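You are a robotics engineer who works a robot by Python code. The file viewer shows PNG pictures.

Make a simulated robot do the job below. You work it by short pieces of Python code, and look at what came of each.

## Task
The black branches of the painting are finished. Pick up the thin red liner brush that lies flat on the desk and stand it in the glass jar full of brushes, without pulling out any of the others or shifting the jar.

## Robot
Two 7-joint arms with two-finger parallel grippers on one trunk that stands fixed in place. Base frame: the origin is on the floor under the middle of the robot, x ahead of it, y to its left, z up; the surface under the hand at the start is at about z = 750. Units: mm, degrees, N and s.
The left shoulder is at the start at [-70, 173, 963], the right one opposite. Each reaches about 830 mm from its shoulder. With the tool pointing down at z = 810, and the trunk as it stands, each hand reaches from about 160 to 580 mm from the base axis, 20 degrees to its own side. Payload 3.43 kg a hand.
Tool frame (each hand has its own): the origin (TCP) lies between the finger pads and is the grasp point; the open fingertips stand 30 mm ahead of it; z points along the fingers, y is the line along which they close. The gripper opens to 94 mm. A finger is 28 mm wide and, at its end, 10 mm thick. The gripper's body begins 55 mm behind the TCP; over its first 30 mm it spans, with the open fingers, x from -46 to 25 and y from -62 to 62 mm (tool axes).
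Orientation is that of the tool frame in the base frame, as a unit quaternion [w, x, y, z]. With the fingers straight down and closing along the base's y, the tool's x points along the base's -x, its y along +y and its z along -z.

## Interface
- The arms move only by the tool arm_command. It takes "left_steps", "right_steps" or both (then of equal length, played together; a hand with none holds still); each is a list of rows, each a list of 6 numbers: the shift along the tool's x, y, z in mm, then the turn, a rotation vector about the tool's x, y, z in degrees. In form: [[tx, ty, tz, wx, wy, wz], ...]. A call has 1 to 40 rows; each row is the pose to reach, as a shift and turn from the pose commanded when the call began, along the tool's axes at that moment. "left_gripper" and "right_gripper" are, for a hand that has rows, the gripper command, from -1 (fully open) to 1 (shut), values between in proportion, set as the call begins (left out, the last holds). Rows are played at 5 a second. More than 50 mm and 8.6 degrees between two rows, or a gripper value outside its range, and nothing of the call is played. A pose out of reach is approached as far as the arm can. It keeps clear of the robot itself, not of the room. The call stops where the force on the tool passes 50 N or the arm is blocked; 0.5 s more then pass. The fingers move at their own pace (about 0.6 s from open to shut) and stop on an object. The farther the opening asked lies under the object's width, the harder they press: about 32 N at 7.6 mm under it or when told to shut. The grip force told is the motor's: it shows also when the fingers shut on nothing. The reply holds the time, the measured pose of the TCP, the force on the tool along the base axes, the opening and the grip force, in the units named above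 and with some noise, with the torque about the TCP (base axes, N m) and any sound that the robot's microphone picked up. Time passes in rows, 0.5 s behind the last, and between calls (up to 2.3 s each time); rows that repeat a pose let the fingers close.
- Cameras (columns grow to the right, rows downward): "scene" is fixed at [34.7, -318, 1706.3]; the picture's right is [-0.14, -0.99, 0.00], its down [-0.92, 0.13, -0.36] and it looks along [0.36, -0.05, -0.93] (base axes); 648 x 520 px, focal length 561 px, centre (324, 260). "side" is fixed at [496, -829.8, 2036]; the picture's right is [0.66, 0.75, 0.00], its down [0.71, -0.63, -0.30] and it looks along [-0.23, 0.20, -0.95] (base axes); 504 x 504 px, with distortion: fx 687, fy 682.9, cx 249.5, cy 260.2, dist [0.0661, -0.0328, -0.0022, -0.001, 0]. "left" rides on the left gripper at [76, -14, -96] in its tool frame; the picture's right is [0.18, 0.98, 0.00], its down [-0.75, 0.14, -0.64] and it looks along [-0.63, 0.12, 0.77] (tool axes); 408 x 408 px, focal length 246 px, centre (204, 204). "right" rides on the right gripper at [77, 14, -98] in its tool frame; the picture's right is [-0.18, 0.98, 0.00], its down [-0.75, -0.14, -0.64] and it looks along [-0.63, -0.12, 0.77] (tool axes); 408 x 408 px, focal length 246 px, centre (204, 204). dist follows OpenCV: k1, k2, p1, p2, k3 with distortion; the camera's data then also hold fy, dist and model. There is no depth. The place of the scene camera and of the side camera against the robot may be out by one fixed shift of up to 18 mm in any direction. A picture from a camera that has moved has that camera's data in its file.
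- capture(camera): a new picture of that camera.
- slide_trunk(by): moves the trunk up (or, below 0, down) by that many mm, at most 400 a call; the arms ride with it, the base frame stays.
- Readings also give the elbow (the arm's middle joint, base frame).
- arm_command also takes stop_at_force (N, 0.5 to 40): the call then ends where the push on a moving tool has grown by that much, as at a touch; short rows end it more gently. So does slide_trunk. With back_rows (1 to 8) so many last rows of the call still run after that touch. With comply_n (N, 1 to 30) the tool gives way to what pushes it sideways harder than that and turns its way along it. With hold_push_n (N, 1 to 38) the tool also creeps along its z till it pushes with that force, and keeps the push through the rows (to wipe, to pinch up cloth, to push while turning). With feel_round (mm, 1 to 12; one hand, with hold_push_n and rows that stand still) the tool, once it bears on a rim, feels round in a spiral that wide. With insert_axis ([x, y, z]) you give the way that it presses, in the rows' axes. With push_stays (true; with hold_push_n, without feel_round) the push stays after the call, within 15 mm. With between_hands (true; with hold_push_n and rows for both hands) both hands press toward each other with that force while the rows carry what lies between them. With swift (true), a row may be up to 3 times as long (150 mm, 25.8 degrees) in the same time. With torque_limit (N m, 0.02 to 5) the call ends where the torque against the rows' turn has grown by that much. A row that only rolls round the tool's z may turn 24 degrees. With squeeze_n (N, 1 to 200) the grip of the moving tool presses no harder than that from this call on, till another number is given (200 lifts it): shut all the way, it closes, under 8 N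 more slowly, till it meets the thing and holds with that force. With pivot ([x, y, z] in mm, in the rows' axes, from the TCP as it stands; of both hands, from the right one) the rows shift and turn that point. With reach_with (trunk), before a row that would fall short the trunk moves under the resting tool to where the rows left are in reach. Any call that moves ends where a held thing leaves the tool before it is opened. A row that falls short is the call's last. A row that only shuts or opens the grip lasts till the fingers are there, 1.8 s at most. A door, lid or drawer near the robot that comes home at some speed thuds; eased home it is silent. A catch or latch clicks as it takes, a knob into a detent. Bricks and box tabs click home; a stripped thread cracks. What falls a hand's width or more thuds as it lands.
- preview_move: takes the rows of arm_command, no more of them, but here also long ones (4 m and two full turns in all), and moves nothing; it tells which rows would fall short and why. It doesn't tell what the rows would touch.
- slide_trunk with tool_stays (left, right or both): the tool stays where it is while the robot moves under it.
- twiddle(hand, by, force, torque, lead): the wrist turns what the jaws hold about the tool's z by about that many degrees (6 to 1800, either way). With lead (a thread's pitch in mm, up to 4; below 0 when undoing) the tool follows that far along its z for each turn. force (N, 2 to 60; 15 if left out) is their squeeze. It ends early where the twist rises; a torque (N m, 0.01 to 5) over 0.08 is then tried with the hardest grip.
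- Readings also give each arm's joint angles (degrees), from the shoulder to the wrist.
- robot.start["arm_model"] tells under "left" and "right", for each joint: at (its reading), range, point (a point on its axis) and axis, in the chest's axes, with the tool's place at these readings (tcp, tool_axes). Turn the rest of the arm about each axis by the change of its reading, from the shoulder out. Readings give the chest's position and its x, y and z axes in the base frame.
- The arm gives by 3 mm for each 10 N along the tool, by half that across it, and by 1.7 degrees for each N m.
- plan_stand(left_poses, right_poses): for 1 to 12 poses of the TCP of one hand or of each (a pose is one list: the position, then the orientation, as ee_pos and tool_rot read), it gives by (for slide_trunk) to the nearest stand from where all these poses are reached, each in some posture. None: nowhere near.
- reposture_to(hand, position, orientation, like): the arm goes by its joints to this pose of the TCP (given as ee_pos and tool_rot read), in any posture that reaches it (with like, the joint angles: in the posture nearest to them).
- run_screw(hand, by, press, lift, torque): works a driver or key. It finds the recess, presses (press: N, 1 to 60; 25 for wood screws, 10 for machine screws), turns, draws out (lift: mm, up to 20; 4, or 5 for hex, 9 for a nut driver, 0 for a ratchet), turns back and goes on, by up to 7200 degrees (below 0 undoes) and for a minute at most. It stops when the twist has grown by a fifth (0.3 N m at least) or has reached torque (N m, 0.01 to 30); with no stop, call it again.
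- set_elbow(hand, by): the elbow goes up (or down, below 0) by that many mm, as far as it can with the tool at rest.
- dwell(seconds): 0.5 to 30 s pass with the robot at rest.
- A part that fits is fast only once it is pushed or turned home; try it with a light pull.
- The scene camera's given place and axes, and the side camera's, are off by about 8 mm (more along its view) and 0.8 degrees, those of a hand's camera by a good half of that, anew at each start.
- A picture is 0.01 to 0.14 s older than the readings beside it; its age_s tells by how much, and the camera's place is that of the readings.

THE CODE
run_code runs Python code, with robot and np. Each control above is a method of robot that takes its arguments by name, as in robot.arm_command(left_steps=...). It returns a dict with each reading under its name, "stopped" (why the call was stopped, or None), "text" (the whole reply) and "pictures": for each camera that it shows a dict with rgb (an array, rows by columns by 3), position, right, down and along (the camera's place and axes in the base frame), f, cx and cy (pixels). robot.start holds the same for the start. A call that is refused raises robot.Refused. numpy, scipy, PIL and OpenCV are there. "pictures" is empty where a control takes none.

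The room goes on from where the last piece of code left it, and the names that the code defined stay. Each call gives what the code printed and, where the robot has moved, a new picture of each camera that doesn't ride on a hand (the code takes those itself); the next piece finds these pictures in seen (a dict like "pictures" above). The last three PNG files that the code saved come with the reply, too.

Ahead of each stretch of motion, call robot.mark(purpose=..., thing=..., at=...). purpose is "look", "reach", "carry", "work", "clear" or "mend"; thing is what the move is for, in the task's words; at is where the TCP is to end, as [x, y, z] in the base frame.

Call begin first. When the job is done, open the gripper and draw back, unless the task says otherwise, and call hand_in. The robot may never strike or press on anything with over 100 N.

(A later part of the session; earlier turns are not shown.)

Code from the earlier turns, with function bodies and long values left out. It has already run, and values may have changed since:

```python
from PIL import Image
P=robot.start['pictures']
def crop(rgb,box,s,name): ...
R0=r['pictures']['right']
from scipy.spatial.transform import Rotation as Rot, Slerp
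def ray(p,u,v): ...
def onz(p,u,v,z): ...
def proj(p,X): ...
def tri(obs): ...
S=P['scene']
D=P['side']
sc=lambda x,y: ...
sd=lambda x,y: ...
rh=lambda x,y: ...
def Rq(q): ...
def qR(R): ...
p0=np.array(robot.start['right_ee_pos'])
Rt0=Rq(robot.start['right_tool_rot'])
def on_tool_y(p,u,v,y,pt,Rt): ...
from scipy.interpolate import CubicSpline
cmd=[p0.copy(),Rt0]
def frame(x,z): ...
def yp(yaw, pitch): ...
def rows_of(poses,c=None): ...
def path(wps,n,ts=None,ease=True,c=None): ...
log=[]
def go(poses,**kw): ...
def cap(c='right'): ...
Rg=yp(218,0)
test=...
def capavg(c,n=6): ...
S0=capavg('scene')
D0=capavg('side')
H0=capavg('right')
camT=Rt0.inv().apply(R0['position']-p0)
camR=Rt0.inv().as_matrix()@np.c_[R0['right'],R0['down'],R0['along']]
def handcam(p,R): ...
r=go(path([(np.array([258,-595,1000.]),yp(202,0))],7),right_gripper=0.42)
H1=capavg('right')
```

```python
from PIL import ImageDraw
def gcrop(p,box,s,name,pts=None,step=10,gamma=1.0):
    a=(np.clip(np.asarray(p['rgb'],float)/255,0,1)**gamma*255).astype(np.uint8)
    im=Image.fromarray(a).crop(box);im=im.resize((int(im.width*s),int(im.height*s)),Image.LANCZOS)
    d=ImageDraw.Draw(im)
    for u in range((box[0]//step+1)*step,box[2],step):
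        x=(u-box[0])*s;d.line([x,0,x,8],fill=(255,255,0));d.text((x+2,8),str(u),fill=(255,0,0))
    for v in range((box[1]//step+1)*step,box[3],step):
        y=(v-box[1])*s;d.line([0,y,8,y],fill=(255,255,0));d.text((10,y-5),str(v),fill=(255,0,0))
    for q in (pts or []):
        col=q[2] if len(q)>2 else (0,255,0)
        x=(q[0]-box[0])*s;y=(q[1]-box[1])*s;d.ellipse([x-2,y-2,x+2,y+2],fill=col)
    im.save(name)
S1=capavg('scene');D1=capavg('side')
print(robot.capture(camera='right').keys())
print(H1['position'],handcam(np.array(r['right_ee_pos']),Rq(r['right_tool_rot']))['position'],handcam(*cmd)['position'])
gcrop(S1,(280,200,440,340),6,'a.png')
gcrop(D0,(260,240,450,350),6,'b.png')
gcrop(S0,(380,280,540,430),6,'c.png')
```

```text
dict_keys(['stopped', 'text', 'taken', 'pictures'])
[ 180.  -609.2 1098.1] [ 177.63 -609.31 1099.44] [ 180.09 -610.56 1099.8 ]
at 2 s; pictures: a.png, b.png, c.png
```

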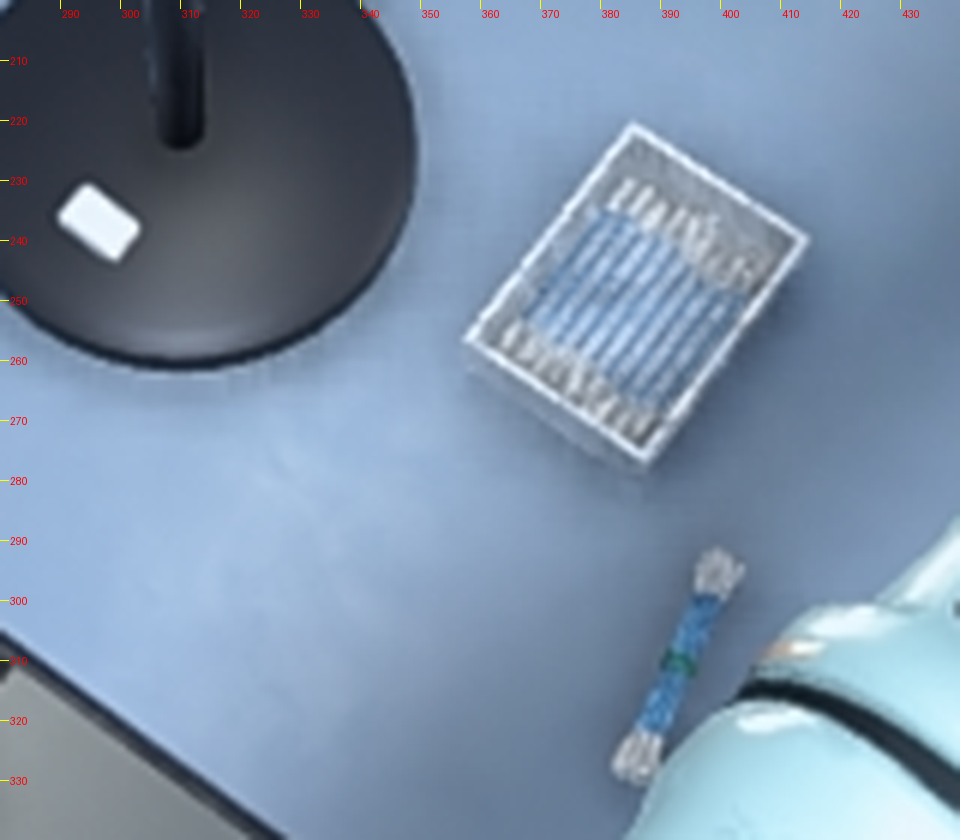

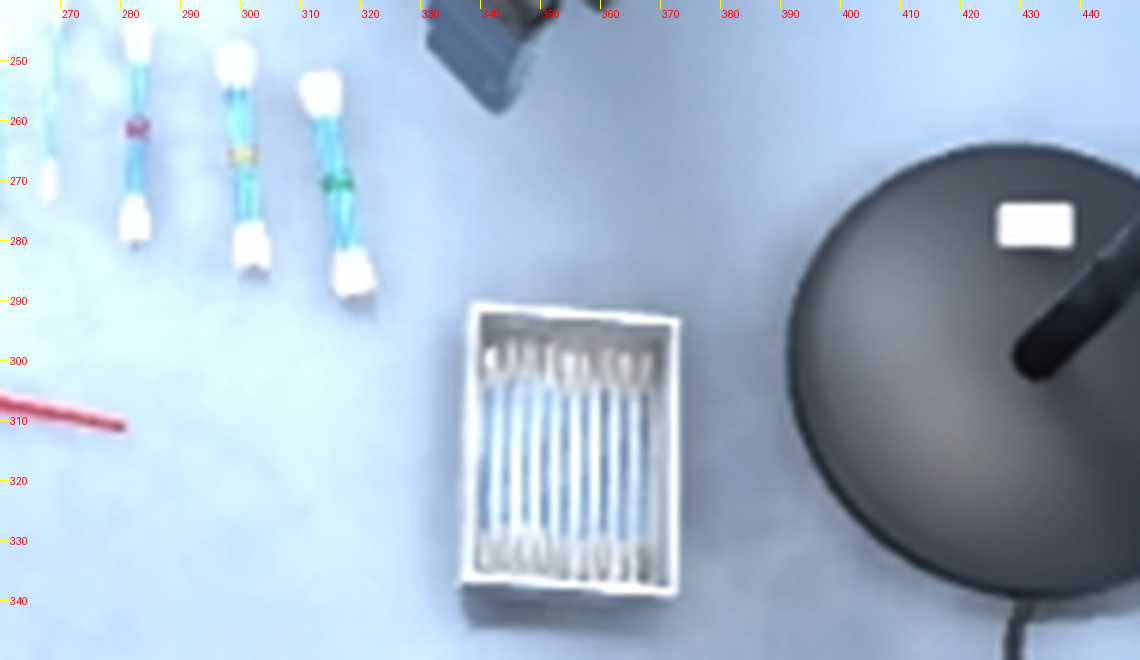

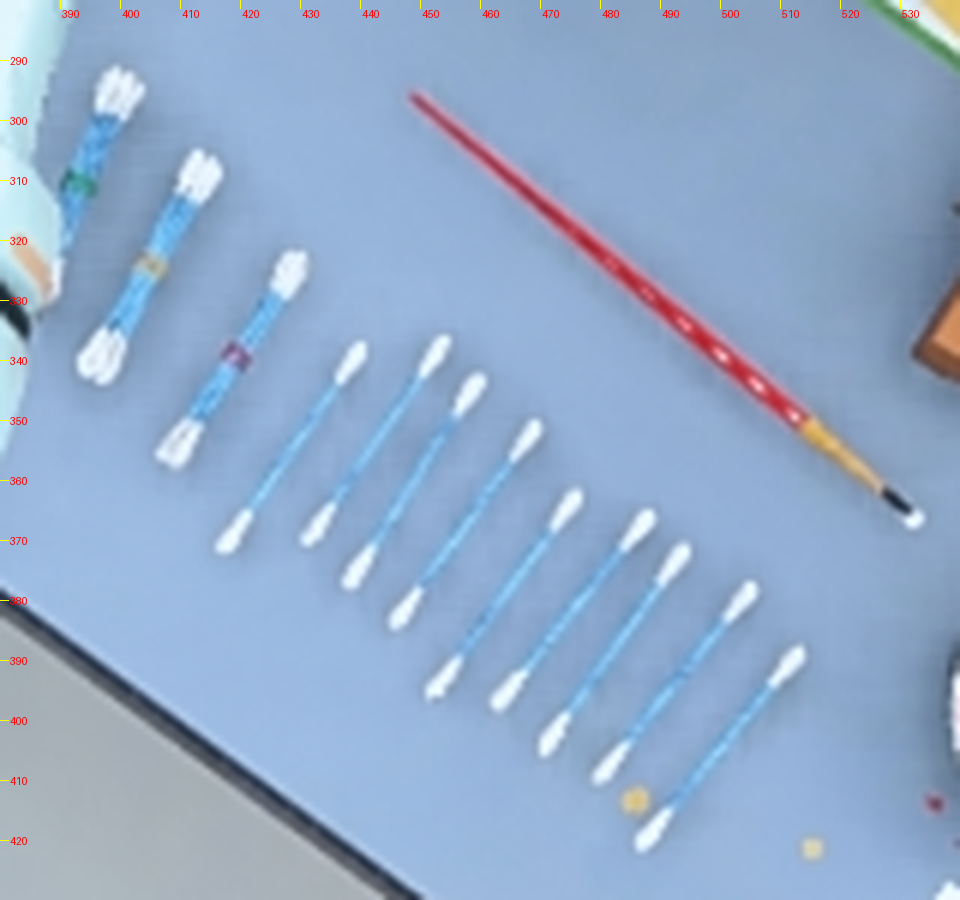

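```python
from scipy.optimize import least_squares
def Mof(p):
    M=np.c_[p['right'],p['down'],p['along']];U,_,V=np.linalg.svd(M);return U@V
def corr(p,e):
    M=Mof(p);q=dict(p);q['position']=np.array(p['position'])+M@e[:3];M=M@Rot.from_rotvec(np.radians(e[3:6])).as_matrix()
    q['right'],q['down'],q['along']=M[:,0],M[:,1],M[:,2];return q
views={'S':S0,'D':D0,'H0':H0,'H1':H1}
c6=lambda x0,y0,x,y,s=6:(x0+x/s,y0+y/s)
LM={
'tail':{'S':c6(380,280,411,95),'D':c6(260,240,125,427),'H0':(262/2.5,160/2.5),'H1':(605/3,317/3)},
'red':{'S':c6(380,280,236,356),'D':c6(260,240,137,129),'H1':(808/3,172/3)},
'yel':{'S':c6(380,280,151,266),'D':c6(260,240,242,154),'H0':(389/2.5,28/2.5),'H1':(825/3,262/3)},
'grn':{'S':c6(380,280,79,184),'D':c6(260,240,337,183),'H0':(437/2.5,88/2.5),'H1':(839/3,332/3)},
'pad':{'S':sc(418,595)[1:],'D':sd(306,560)[1:],'H1':(288/3,294/3)},
'sw':{'S':c6(280,200,98,222),'D':c6(260,240,1036,225),'H1':(986/3,659/3)},
'b1':{'S':c6(280,200,468,337),'D':c6(260,240,677,321),'H0':(558/2.5,283/2.5)},
'b2':{'S':c6(280,200,645,459),'D':c6(260,240,475,307),'H0':(465/2.5,219/2.5)},
'b3':{'S':c6(280,200,805,239),'D':c6(260,240,465,581),'H0':(394/2.5,343/2.5),'H1':(646/3,550/3)},
'b4':{'S':c6(280,200,633,127),'D':c6(260,240,674,592),'H0':(480/2.5,394/2.5)},
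'round':{'S':(475+318/7,135+469/7),'D':(220+661/12,340+338/12),'H0':(22/2.5,502/2.5),'H1':(253/3,687/3)},
'fer':{'S':c6(380,280,805,427),'D':sd(186,337)[1:]},
'tip':{'S':c6(380,280,914,518),'D':sd(84,321)[1:]},
'tall':{'S':(475+750/7,135+63/7),'D':(220+450/12,340+800/12)},
'padtop':{'S':(624,170),'D':sd(200,911)[1:]},
'q1':{'S':c6(380,280,353,360),'D':sd(490,200)[1:],'H0':(307/2.5,29/2.5),'H1':(731/3,137/3)},
}
HT=handcam(np.zeros(3),Rot.identity())
FT=[((14,-46.9,30),(20+578/6,130+126/6)),((-14,-46.9,30),(20+688/6,130+357/6)),((14,46.9,30),(733/2.5,296/2.5)),((-14,46.9,30),(727/2.5,412/2.5)),((14,-13.5,30),(524/3,421/3)),((14,13.5,30),(683/3,392/3))]
ZK={'tail':(752,2.0)}
def ba(verbose=True):
    global E,XL,V
    names=list(LM)
    x0=np.r_[np.zeros(18),np.concatenate([tri([(views[v],*uv) for v,uv in LM[n].items()])[0] for n in names])]
    def vs(x): return {k:corr(p,x[0:6] if k[0]=='S' else x[6:12] if k[0]=='D' else x[12:18]) for k,p in views.items()}
    def f(x):
        W=vs(x);res=[x[0:3]/12,x[3:6]/.8,x[6:9]/12,x[9:12]/.8,x[12:15]/4.5,x[15:18]/.45]
        for i,n in enumerate(names):
            X=x[18+3*i:21+3*i]
            for v,uv in LM[n].items(): res.append((proj(W[v],X)-uv)/(0.8 if v[0]=='H' else 0.5))
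            if n in ZK: res.append([(X[2]-ZK[n][0])/ZK[n][1]])
        h=corr(HT,x[12:18])
        for X,uv in FT: res.append((proj(h,X)-uv)/1.5)
        return np.concatenate(res)
    s=least_squares(f,x0,loss='soft_l1');x=s.x;E={'S':x[:6],'D':x[6:12],'H':x[12:18]};V=vs(x)
    XL={n:x[18+3*i:21+3*i] for i,n in enumerate(names)}
    if verbose:
        print(E,s.cost)
        for n in names: print(n,XL[n],{v:np.round(proj(V[v],XL[n])-uv,1).tolist() for v,uv in LM[n].items()})
        h=corr(HT,E['H']);print([np.round(proj(h,X)-uv,1).tolist() for X,uv in FT])
ba()
print(onz(V['H1'],446/3,1/3,753),onz(V['H0'],60/2.5,2/2.5,753))
gcrop(H1,(0,105,150,290),6,'a.png')
gcrop(D0,(225,345,290,418),14,'b.png',step=5,gamma=1.2)
gcrop(H0,(0,100,90,230),8,'c.png')
```

```text
{'S': array([ 8.75,  3.27, -8.28,  0.08, -0.13, -0.11]), 'D': array([-4.35, -9.17,  5.09, -0.44, -0.28, -0.32]), 'H': array([ 0.49,  3.38, 12.88,  0.05, -0.54, -0.07])} 65.9261933869462
tail [ 300.27 -589.98  749.54] {'S': [0.2, -0.1], 'D': [0.1, -0.4], 'H0': [-0.2, 0.5], 'H1': [0.2, -0.1]}
red [ 229.02 -521.24  750.98] {'S': [0.0, 0.1], 'D': [-0.0, -0.0], 'H1': [-0.1, 0.3]}
yel [ 258.49 -502.02  752.96] {'S': [0.2, 0.1], 'D': [-0.0, 0.2], 'H0': [0.1, 0.2], 'H1': [0.6, -0.1]}
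grn [ 285.89 -485.45  753.15] {'S': [0.0, 0.1], 'D': [-0.0, 0.1], 'H0': [0.1, -0.2], 'H1': [-0.0, 0.4]}
pad [ 293.83 -706.93  812.92] {'S': [0.1, -0.2], 'D': [0.2, -0.0], 'H1': [0.0, -0.4]}
sw [ 444.24 -333.08  770.86] {'S': [0.0, -0.0], 'D': [0.0, -0.1], 'H1': [-0.1, -0.1]}
b1 [ 392.14 -439.06  766.24] {'S': [-0.0, 0.2], 'D': [-0.0, -0.0], 'H0': [-0.0, 0.6]}
b2 [ 346.47 -484.58  766.83] {'S': [-0.2, -0.1], 'D': [-0.4, -0.0], 'H0': [0.1, 0.1]}
b3 [ 409.52 -546.68  766.41] {'S': [0.1, 0.1], 'D': [0.3, 0.0], 'H0': [-0.2, 0.2], 'H1': [0.2, -0.3]}
b4 [ 454.16 -500.9   767.33] {'S': [-0.1, -0.1], 'D': [-0.0, -0.0], 'H0': [-0.2, -0.1]}
round [ 389.09 -691.73  916.78] {'S': [0.3, -0.0], 'D': [-0.1, -0.1], 'H0': [0.7, -0.2], 'H1': [-0.1, 0.3]}
fer [ 186.27 -679.65  749.02] {'S': [-0.3, -0.2], 'D': [-0.5, -0.1]}
tip [ 156.01 -704.35  747.96] {'S': [-0.0, -0.0], 'D': [-0.0, -0.0]}
tall [ 423.   -760.01 1015.14] {'S': [0.1, 0.1], 'D': [0.1, 0.0]}
padtop [ 381.57 -817.16  998.02] {'S': [-0.1, -0.1], 'D': [-0.2, -0.0]}
q1 [ 224.16 -554.39  747.05] {'S': [-0.7, 0.0], 'D': [0.4, 0.9], 'H0': [-18.1, -26.0], 'H1': [-0.2, 0.5]}
[[0.4, -0.7], [0.8, 1.1], [-0.7, -0.3], [0.1, 1.1], [0.9, -0.8], [-1.6, -0.4]]
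[ 203.38 -665.6   753.  ] [ 218.94 -653.46  753.  ]
at 2 s; pictures: a.png, b.png, c.png
```

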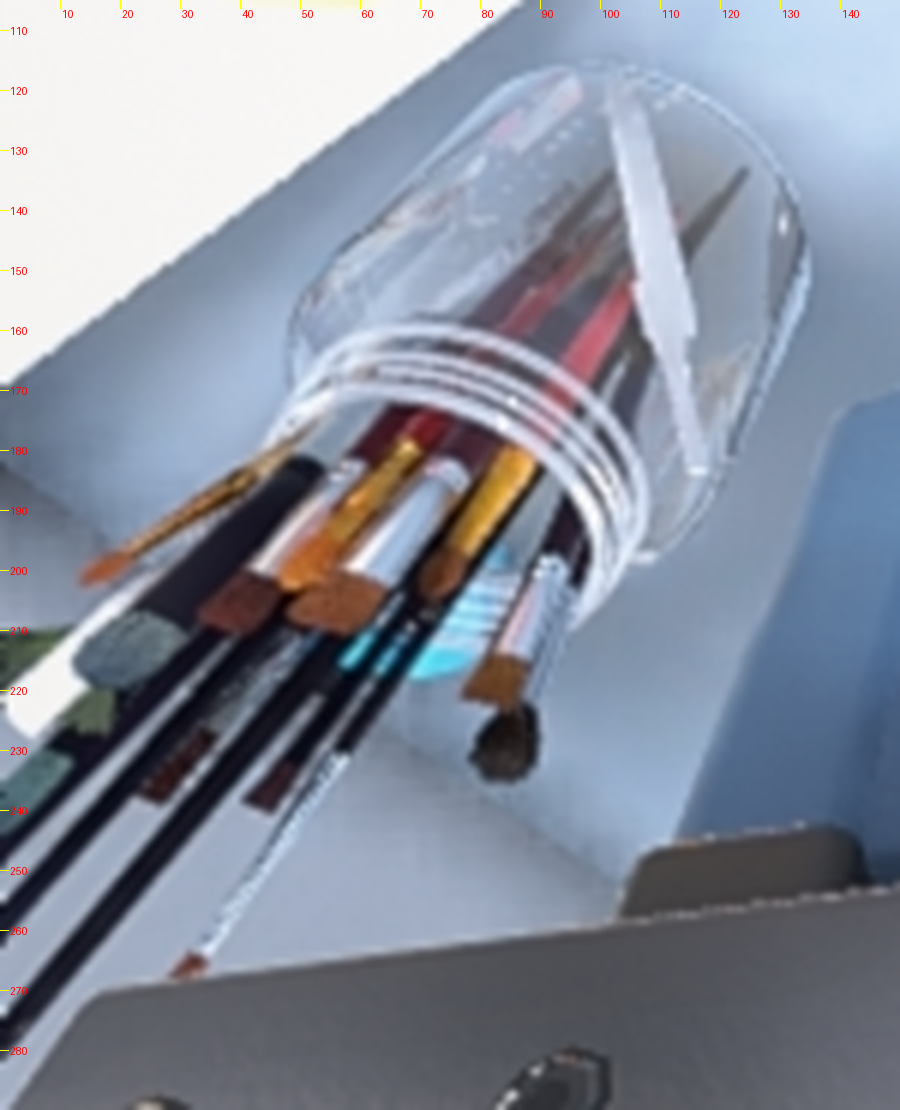

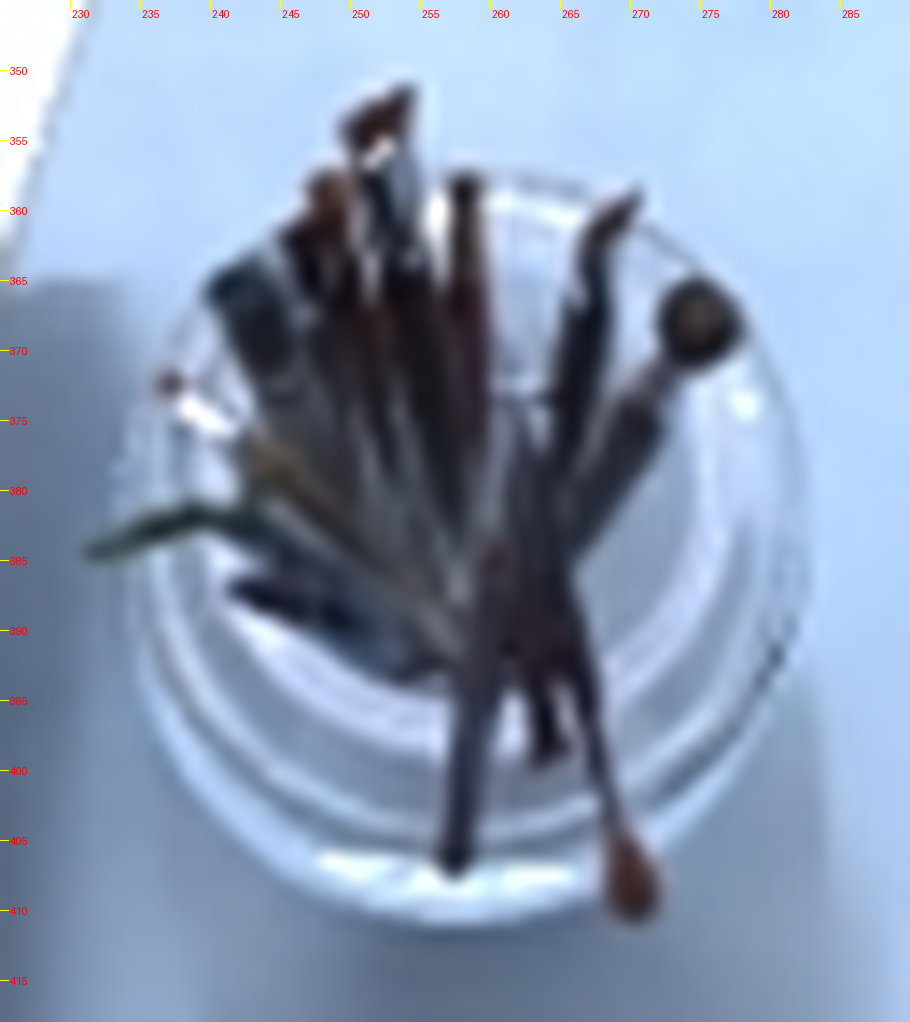

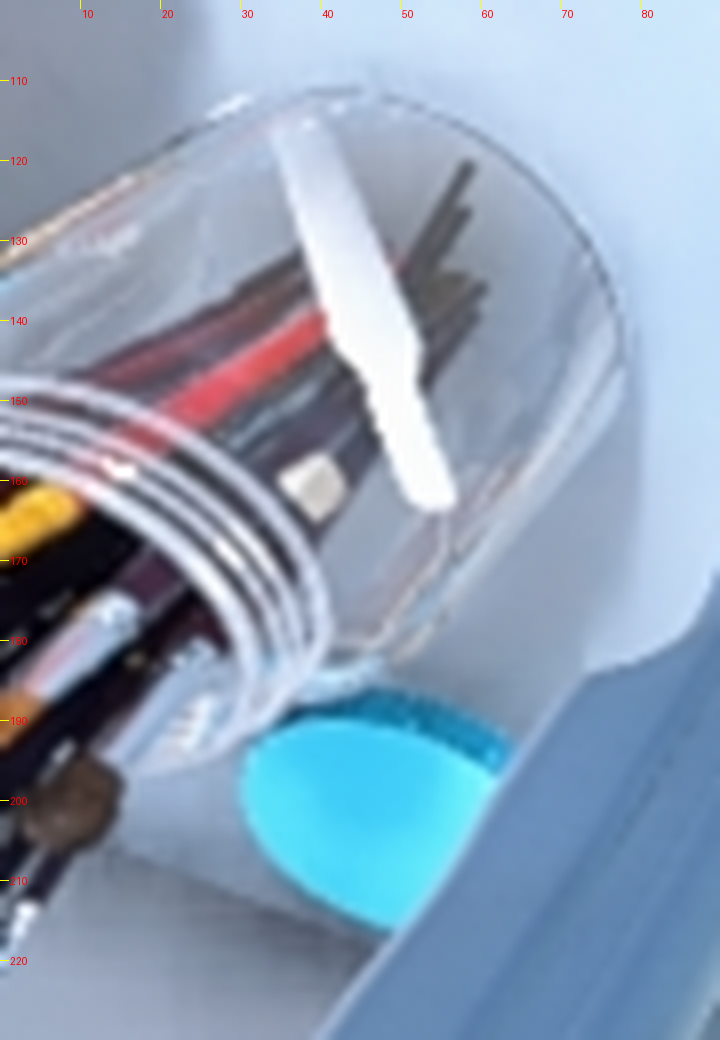

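```python
del LM['q1']['H0']
ba()
rimobs=[('H1',c6(0,105,*a)) for a in [(290,435),(320,405),(370,392),(440,400),(500,422),(560,470),(595,530),(590,590)]]+[('H0',c6(0,100,*a,8)) for a in [(2,457),(80,488),(160,540),(220,602),(250,680),(232,728)]]+[('S',c6(475,135,*a,7)) for a in [(254,570),(270,615),(325,668),(400,688),(470,665)]]
def fr(x): return [np.linalg.norm(onz(V[v],*uv,x[2])[:2]-x[:2])-x[3] for v,uv in rimobs]
s=least_squares(fr,[390,-730,865,32]);print(s.x,s.fun);RIM=s.x
circ=lambda c,z,r,n=48:[np.array([c[0]+r*np.cos(a),c[1]+r*np.sin(a),z]) for a in np.linspace(0,2*np.pi,n,endpoint=False)]
pts=circ(RIM,RIM[2],RIM[3]);pb=circ(RIM,750,43)
ov=lambda v:[(*proj(V[v],X),(0,255,0)) for X in pts]+[(*proj(V[v],X),(255,0,255)) for X in pb]
gcrop(H1,(0,105,150,290),6,'a.png',ov('H1'))
gcrop(D0,(225,345,290,418),14,'b.png',ov('D'),step=5,gamma=1.2)
gcrop(S0,(475,135,605,275),7,'c.png',ov('S'),gamma=.7)
```

```text
{'S': array([ 9.51,  3.61, -9.22,  0.11, -0.21, -0.16]), 'D': array([-4.56, -5.75,  3.37, -0.27, -0.25, -0.38]), 'H': array([-0.01,  3.13, 12.84, -0.05, -0.35, -0.  ])} 9.659894107057625
tail [ 300.64 -589.27  749.73] {'S': [0.1, -0.1], 'D': [0.2, -0.2], 'H0': [-0.4, 0.2], 'H1': [0.1, -0.0]}
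red [ 229.1  -520.66  751.97] {'S': [0.0, 0.1], 'D': [-0.0, -0.0], 'H1': [-0.0, 0.3]}
yel [ 258.8  -501.35  753.42] {'S': [0.1, 0.0], 'D': [0.1, 0.3], 'H0': [-0.0, -0.1], 'H1': [0.5, 0.0]}
grn [ 286.1  -484.75  753.95] {'S': [-0.0, 0.1], 'D': [0.0, 0.1], 'H0': [-0.1, -0.5], 'H1': [-0.1, 0.6]}
pad [ 294.19 -706.43  812.91] {'S': [0.0, -0.1], 'D': [0.2, -0.0], 'H1': [-0.2, -0.3]}
sw [ 444.21 -332.21  771.92] {'S': [-0.0, -0.1], 'D': [-0.0, -0.1], 'H1': [-0.2, -0.1]}
b1 [ 392.25 -438.31  767.21] {'S': [-0.0, 0.2], 'D': [-0.0, -0.0], 'H0': [-0.0, 0.4]}
b2 [ 346.67 -483.84  767.74] {'S': [-0.2, -0.2], 'D': [-0.3, -0.0], 'H0': [-0.0, -0.0]}
b3 [ 409.78 -545.89  766.93] {'S': [0.1, 0.1], 'D': [0.3, 0.0], 'H0': [-0.4, 0.1], 'H1': [0.2, -0.2]}
b4 [ 454.38 -500.1   768.04] {'S': [-0.1, -0.1], 'D': [-0.0, -0.0], 'H0': [-0.3, -0.1]}
round [ 389.67 -691.5   916.33] {'S': [0.2, 0.1], 'D': [-0.1, -0.1], 'H0': [0.6, -0.1], 'H1': [-0.0, 0.3]}
fer [ 186.55 -679.11  749.79] {'S': [-0.3, -0.2], 'D': [-0.5, -0.1]}
tip [ 156.3  -703.86  748.69] {'S': [0.0, 0.0], 'D': [0.1, 0.0]}
tall [ 423.81 -760.03 1014.83] {'S': [0.1, 0.1], 'D': [0.1, 0.0]}
padtop [ 382.37 -817.24  997.69] {'S': [-0.1, -0.1], 'D': [-0.2, -0.0]}
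q1 [ 223.34 -554.13  752.05] {'S': [0.1, 0.0], 'D': [0.0, 0.1], 'H1': [0.2, -0.0]}
[[0.3, -0.6], [0.8, 1.1], [-0.6, -0.3], [0.0, 1.0], [1.0, -0.8], [-1.5, -0.4]]
[ 379.03 -716.64  876.05   28.87] [-1.1  -0.09  0.27  0.26  0.66  0.1  -0.42 -1.09 -0.11 -0.7  -0.76 -0.12  0.56  0.55  0.72  0.29  0.1   0.36  0.53]
at 2 s; pictures: a.png, b.png, c.png
```

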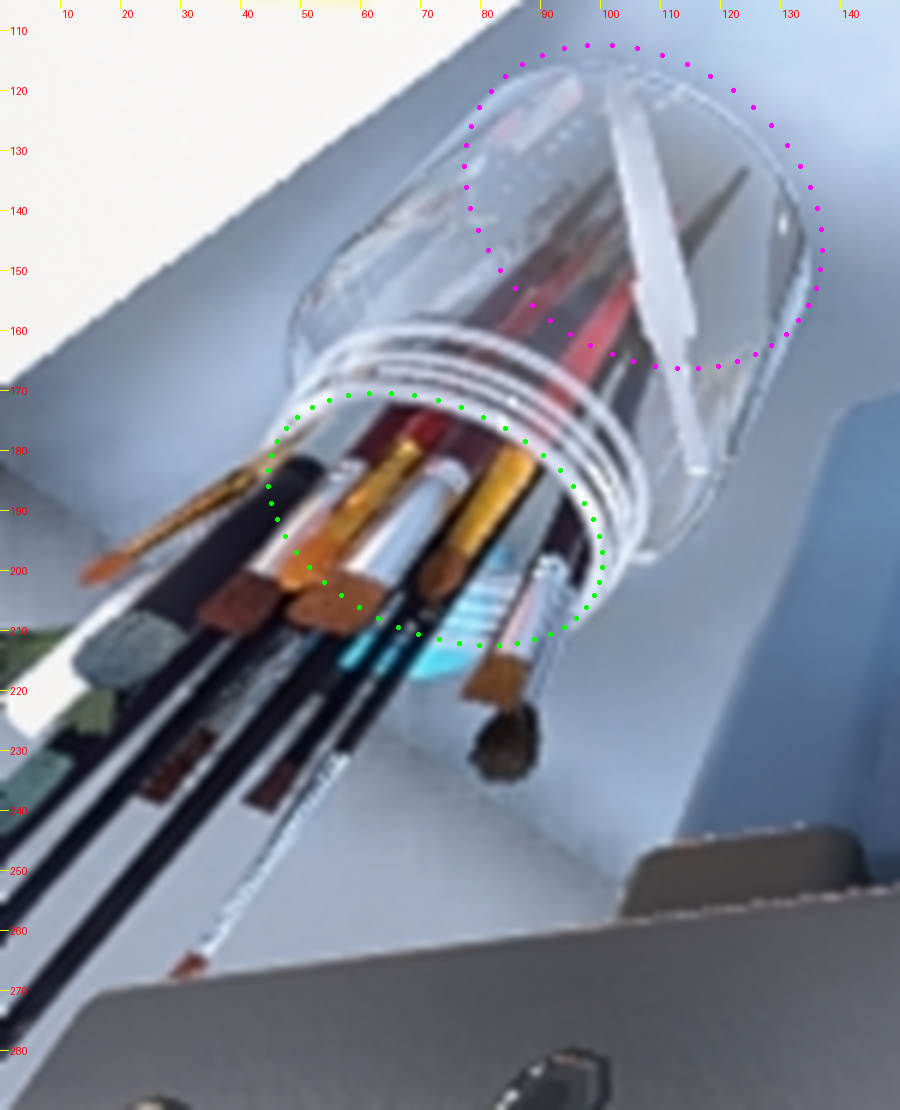

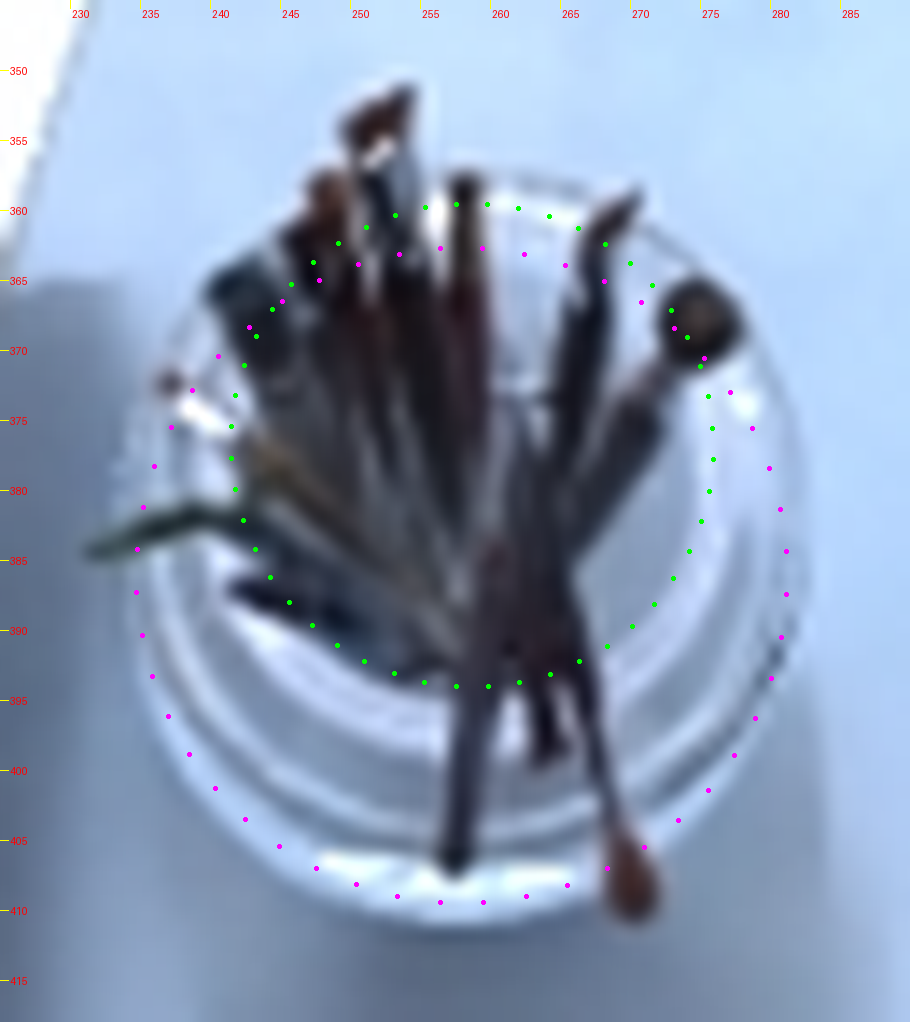

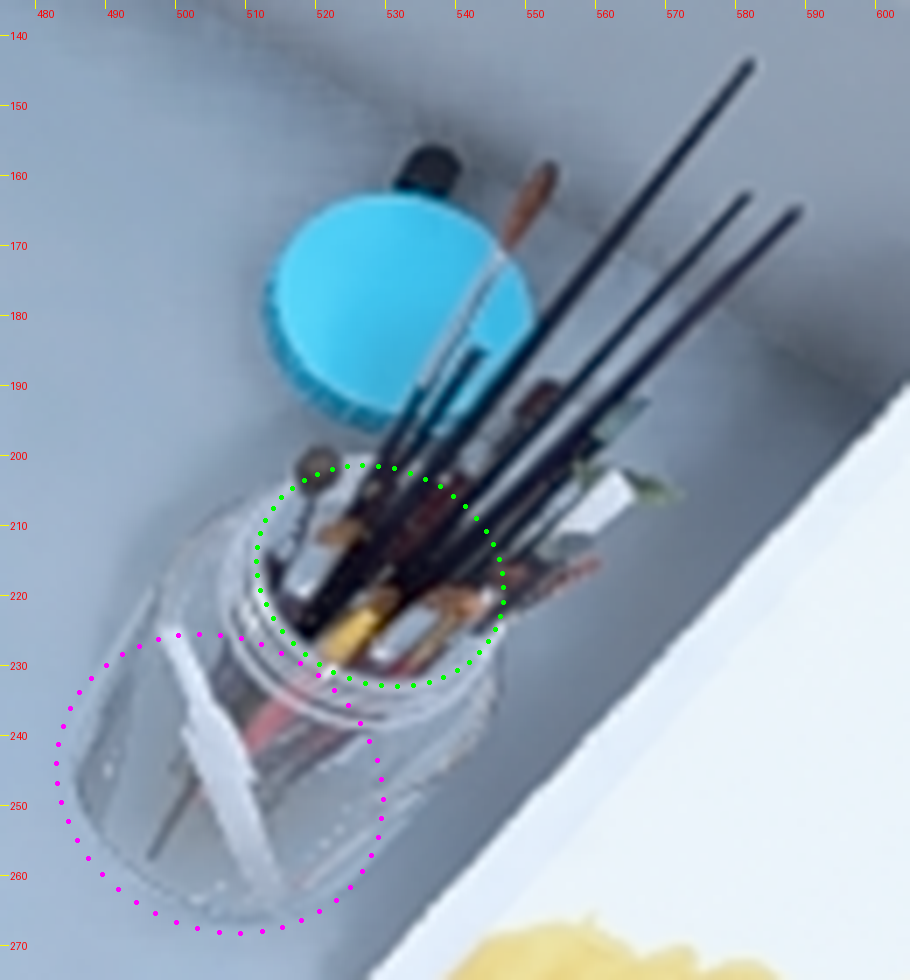

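```python
tail=XL['tail'].copy();ub=XL['fer']-tail;ub[2]=0;ub/=np.linalg.norm(ub);yaw=np.degrees(np.arctan2(ub[1],ub[0]))%360
G=tail+150*ub;print(G,yaw)
Rg=yp(yaw,0)
robot.mark(purpose='reach',thing='thin red liner brush',at=[float(G[0]),float(G[1]),780])
r=go(path([(np.array([G[0]+14,G[1]+16,875.]),yp(yaw-2,0)),(np.array([G[0],G[1],808.]),Rg)],9))
H2=capavg('right');views['H2']=H2;V['H2']=corr(H2,E['H'])
def toolpose(p):
    R=Rot.from_matrix(Mof(p)@np.linalg.inv(camR));return np.array(p['position'])-R.apply(camT),R
print(toolpose(H2)[0],toolpose(H1)[0])
gcrop(H2,(100,0,320,280),4,'a.png',[tuple(proj(V['H2'],XL[k])) for k in ['tail','fer','tip']],step=20)
```

```text
[ 182.79 -682.07  749.73] 218.2206262507453
clock: 4.5
right_ee_pos: [183.1, -681.1, 809.2]
right_tool_rot: [0.001, -0.326, 0.945, 0.003]
right_wrist_force: [-1.1, 0.2, 0.5]
right_wrist_torque: [0.01, 0.01, 0.01]
right_width: 26.8
right_grip_force: 0.0
right_joint angles: [57.8, 33.5, -7.0, 61.1, 4.2, 63.6, -103.8]
right_elbow: [64.5, -424.5, 1113.2]
right joints allow a turn about the tool's z of: [300.0, -80.0]
trunk travel left (down, up): [-241.0, 94.0]
chest position: [-99.5, 1.0, 967.3]
chest axes: [[0.9859, 0.0, -0.1676], [0.0, 1.0, -0.0001], [0.1676, 0.0001, 0.9859]]
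[ 183.87 -681.03  807.51] [ 257.77 -593.26  998.25]
at 4 s; pictures: scene, side, a.png
```

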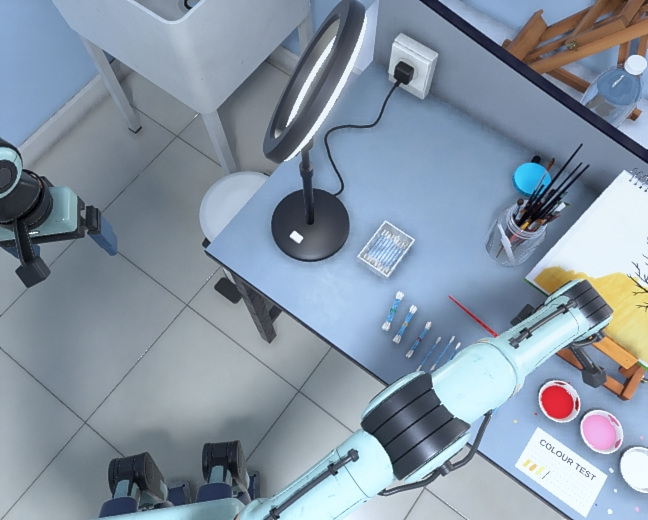

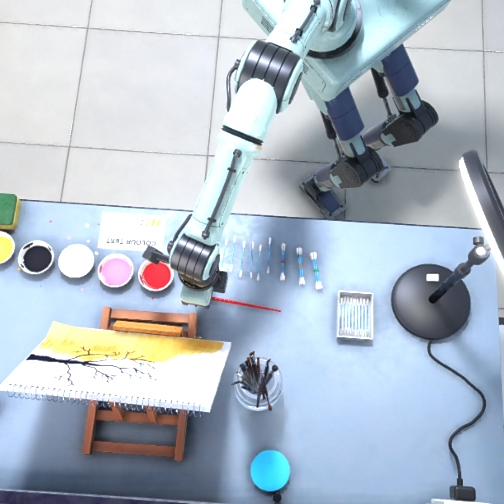

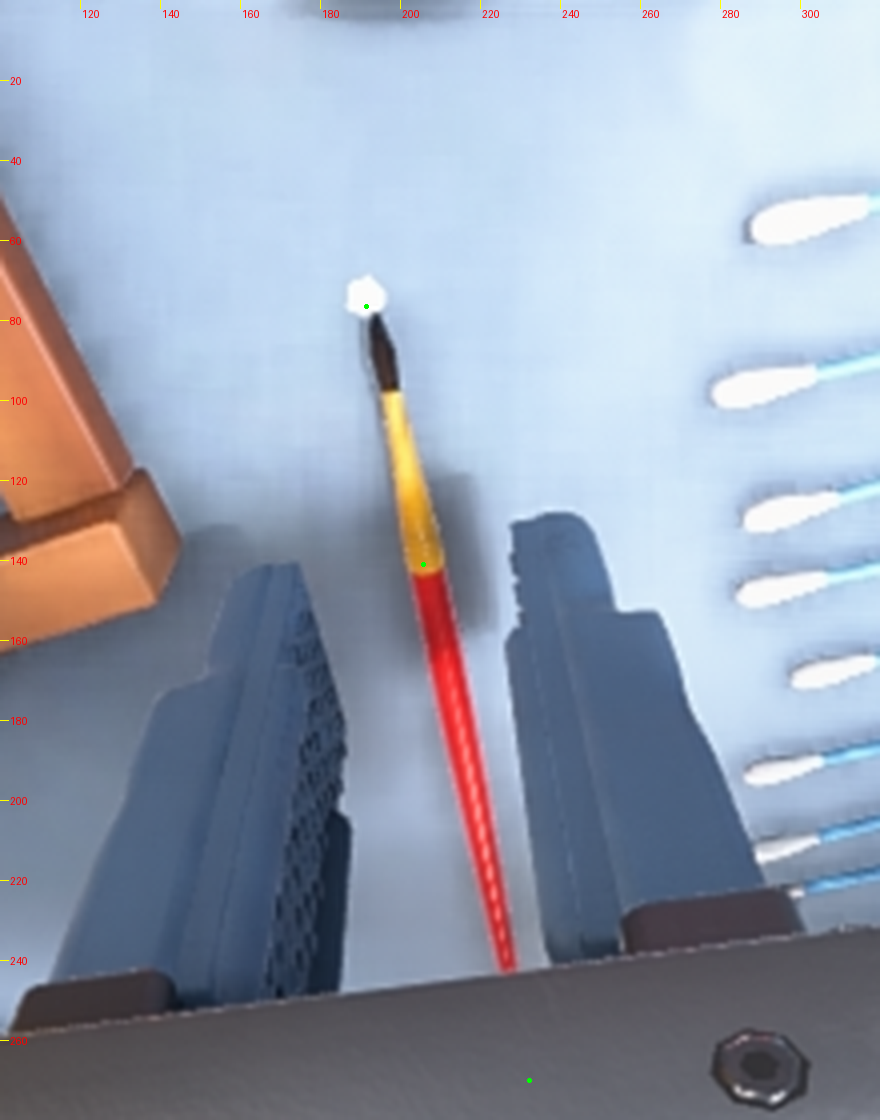

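```python
h2=lambda x,y:(100+x/4,y/4)
LM['fer']['H2']=h2(427,573);LM['tip']['H2']=h2(366,296)
ZK={}
ba()
tp,tR=toolpose(H2)
for n,a in [('tip',(375,315)),('ferend',(391,391)),('fer',(427,573)),('l',(412,575)),('r',(443,571)),('mid',(466,760)),('l',(450,762)),('r',(481,757)),('low',(508,968))]:
    X=onz(V['H2'],*h2(*a),XL['fer'][2]);print(n,X,tR.inv().apply(X-tp),(X-XL['tail'])@ub)
```

```text
{'S': array([  8.93,   3.13, -10.07,   0.05,  -0.22,  -0.19]), 'D': array([-3.73, -5.18,  2.04, -0.24, -0.29, -0.4 ]), 'H': array([-0.25,  3.31, 13.32,  0.09, -0.26,  0.03])} 9.557795607970094
tail [ 300.54 -589.09  747.23] {'S': [-0.0, 0.0], 'D': [0.2, -0.0], 'H0': [-0.2, 0.2], 'H1': [-0.0, -0.2]}
red [ 228.67 -520.25  750.83] {'S': [0.0, 0.1], 'D': [-0.0, -0.0], 'H1': [-0.1, 0.2]}
yel [ 258.41 -500.92  752.34] {'S': [0.1, 0.0], 'D': [0.1, 0.3], 'H0': [0.0, -0.1], 'H1': [0.4, 0.0]}
grn [ 285.75 -484.27  752.82] {'S': [-0.0, 0.1], 'D': [0.0, 0.1], 'H0': [-0.0, -0.5], 'H1': [-0.1, 0.5]}
pad [ 294.07 -706.37  811.8 ] {'S': [0.0, -0.1], 'D': [0.3, -0.0], 'H1': [-0.2, -0.3]}
sw [ 444.11 -331.36  770.63] {'S': [-0.0, -0.1], 'D': [-0.0, -0.1], 'H1': [-0.2, -0.1]}
b1 [ 392.12 -437.71  765.9 ] {'S': [-0.0, 0.2], 'D': [-0.0, -0.0], 'H0': [0.0, 0.4]}
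b2 [ 346.47 -483.36  766.48] {'S': [-0.2, -0.2], 'D': [-0.3, -0.0], 'H0': [0.0, -0.0]}
b3 [ 409.72 -545.47  765.55] {'S': [0.1, 0.1], 'D': [0.3, 0.0], 'H0': [-0.4, 0.2], 'H1': [0.2, -0.2]}
b4 [ 454.4  -499.57  766.62] {'S': [-0.1, -0.1], 'D': [-0.0, -0.0], 'H0': [-0.3, -0.1]}
round [ 389.79 -691.37  915.28] {'S': [0.2, 0.1], 'D': [-0.1, -0.1], 'H0': [0.6, -0.0], 'H1': [-0.0, 0.3]}
fer [ 186.66 -678.51  751.26] {'S': [-0.2, -0.8], 'D': [-0.2, -0.4], 'H2': [-0.1, -0.3]}
tip [ 155.62 -704.24  746.49] {'S': [0.1, 0.2], 'D': [-0.1, 0.2], 'H2': [0.1, 0.2]}
tall [ 424.12 -760.   1014.01] {'S': [0.1, 0.1], 'D': [0.1, 0.0]}
padtop [ 382.62 -817.34  996.86] {'S': [-0.1, -0.1], 'D': [-0.2, -0.0]}
q1 [ 222.93 -553.79  750.88] {'S': [0.1, 0.0], 'D': [0.0, 0.1], 'H1': [0.1, -0.0]}
[[0.0, -0.5], [0.5, 1.4], [-0.4, -0.3], [0.2, 1.1], [0.9, -0.7], [-1.4, -0.3]]
tip [ 156.11 -702.48  751.26] [35.26  0.16 56.14] 183.6228230848086
ferend [ 164.08 -696.11  751.26] [25.06  0.25 56.17] 173.42041074471152
fer [ 186.79 -678.39  751.26] [-3.75  0.12 56.26] 144.61172148200953
l [ 188.22 -680.39  751.26] [-3.63 -2.33 56.25] 144.7337539168057
r [ 185.3  -676.24  751.26] [-3.9   2.73 56.27] 144.45895288349914
mid [ 216.96 -654.38  751.26] [-42.3    0.33  56.38] 106.05912385379959
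l [ 218.74 -656.82  751.26] [-42.19  -2.68  56.37] 106.17361241859673
r [ 215.07 -652.23  751.26] [-42.15   3.19  56.39] 106.21037200785987
low [ 263.63 -617.64  751.26] [-101.7     0.35   56.57] 46.662150746232186
at 4 s; pictures: none, as the robot has not moved
```

```python
Gc=cmd[0].copy()+1.0*ub
zs=[803,798,793,788,784,781.5,780,779,778.2,777.4,776.7,776,775.3,774.6]
r=go([(np.array([Gc[0],Gc[1],z]),Rg) for z in zs],stop_at_force=2.5)
H3=capavg('right',3);print(toolpose(H3)[0])
gcrop(H3,(100,0,320,280),4,'a.png',step=20)
```

```text
clock: 7.2
right_ee_pos: [181.7, -682.5, 779.9]
right_tool_rot: [0.0, -0.326, 0.945, 0.001]
right_wrist_force: [0.4, -0.5, 0.3]
right_wrist_torque: [-0.02, -0.01, 0.02]
right_width: 26.8
right_grip_force: 0.1
right_joint angles: [58.3, 36.1, -6.7, 61.8, 4.4, 60.3, -104.1]
right_elbow: [67.5, -431.8, 1101.5]
right joints allow a turn about the tool's z of: [300.0, -80.0]
trunk travel left (down, up): [-241.0, 94.0]
chest position: [-99.5, 0.9, 967.2]
chest axes: [[0.9859, 0.0, -0.1676], [0.0, 1.0, 0.0], [0.1676, 0.0, 0.9859]]
stopped in row 11 (right hand): the force on the tool changed by as much as was asked; the commanded pose now lies on the row's line, as far along as the tool got
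[ 181.28 -682.8   779.39]
at 7 s; pictures: scene, side, a.png
```

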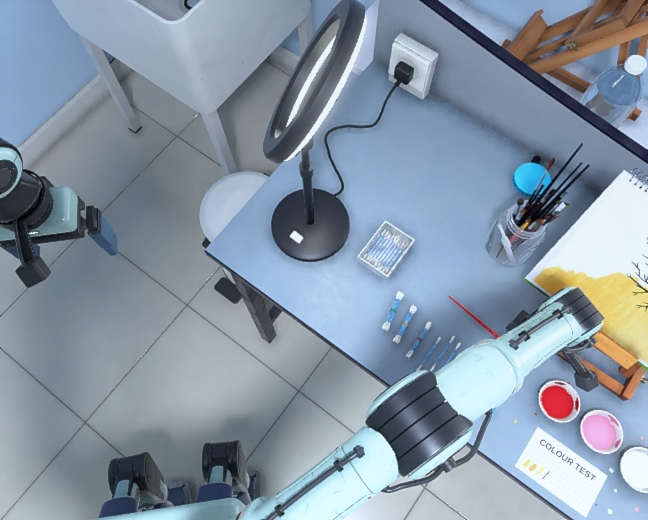

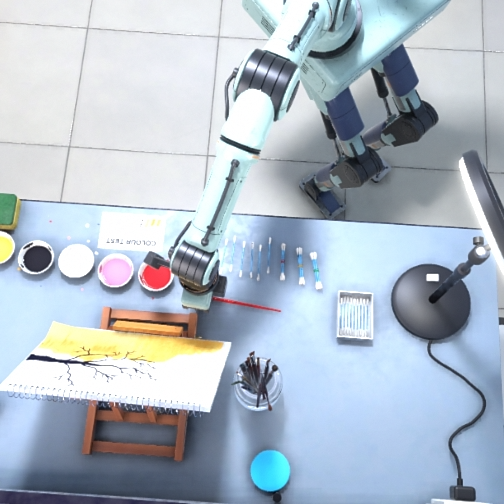

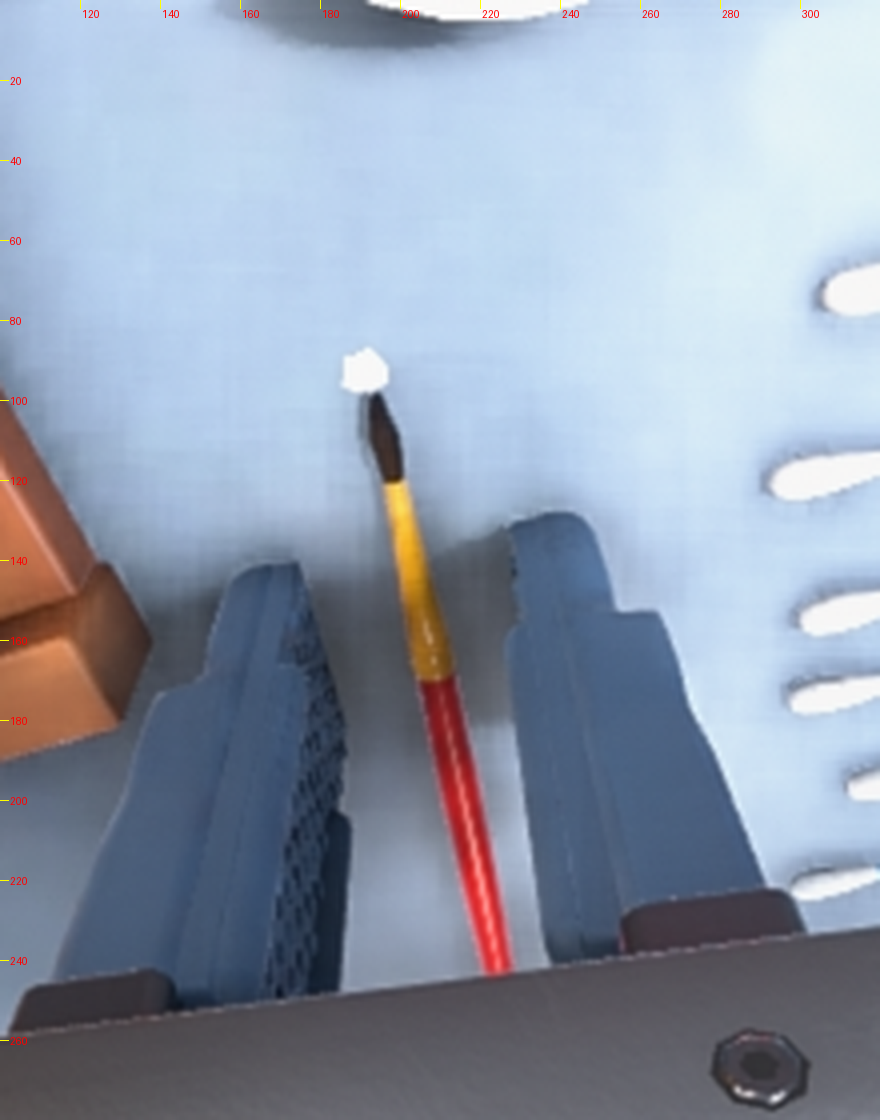

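```python
cmd[0]=np.array([Gc[0],Gc[1],779.6]);cmd[1]=Rg
r=go([(cmd[0].copy(),Rg)],right_gripper=1.0,squeeze_n=16)
H4=capavg('right',3);print(toolpose(H4)[0])
gcrop(H4,(100,0,320,280),4,'a.png',step=20)
```

```text
clock: 8.3
right_ee_pos: [181.7, -682.5, 779.9]
right_tool_rot: [0.0, -0.326, 0.945, 0.001]
right_wrist_force: [0.2, 0.0, 0.3]
right_mean force: [0.0, -0.11, 0.37]
right_wrist_torque: [0.01, 0.0, 0.03]
right_width: 4.9
right_grip_force: 12.5
right_joint angles: [58.3, 36.1, -6.7, 61.7, 4.4, 60.4, -104.1]
right_elbow: [67.5, -431.8, 1101.5]
right joints allow a turn about the tool's z of: [300.0, -80.0]
trunk travel left (down, up): [-241.0, 94.0]
chest position: [-99.5, 0.9, 967.3]
chest axes: [[0.9859, 0.0, -0.1676], [0.0, 1.0, 0.0], [0.1676, 0.0, 0.9859]]
[ 181.29 -682.78  779.5 ]
at 8 s; pictures: scene, side, a.png
```

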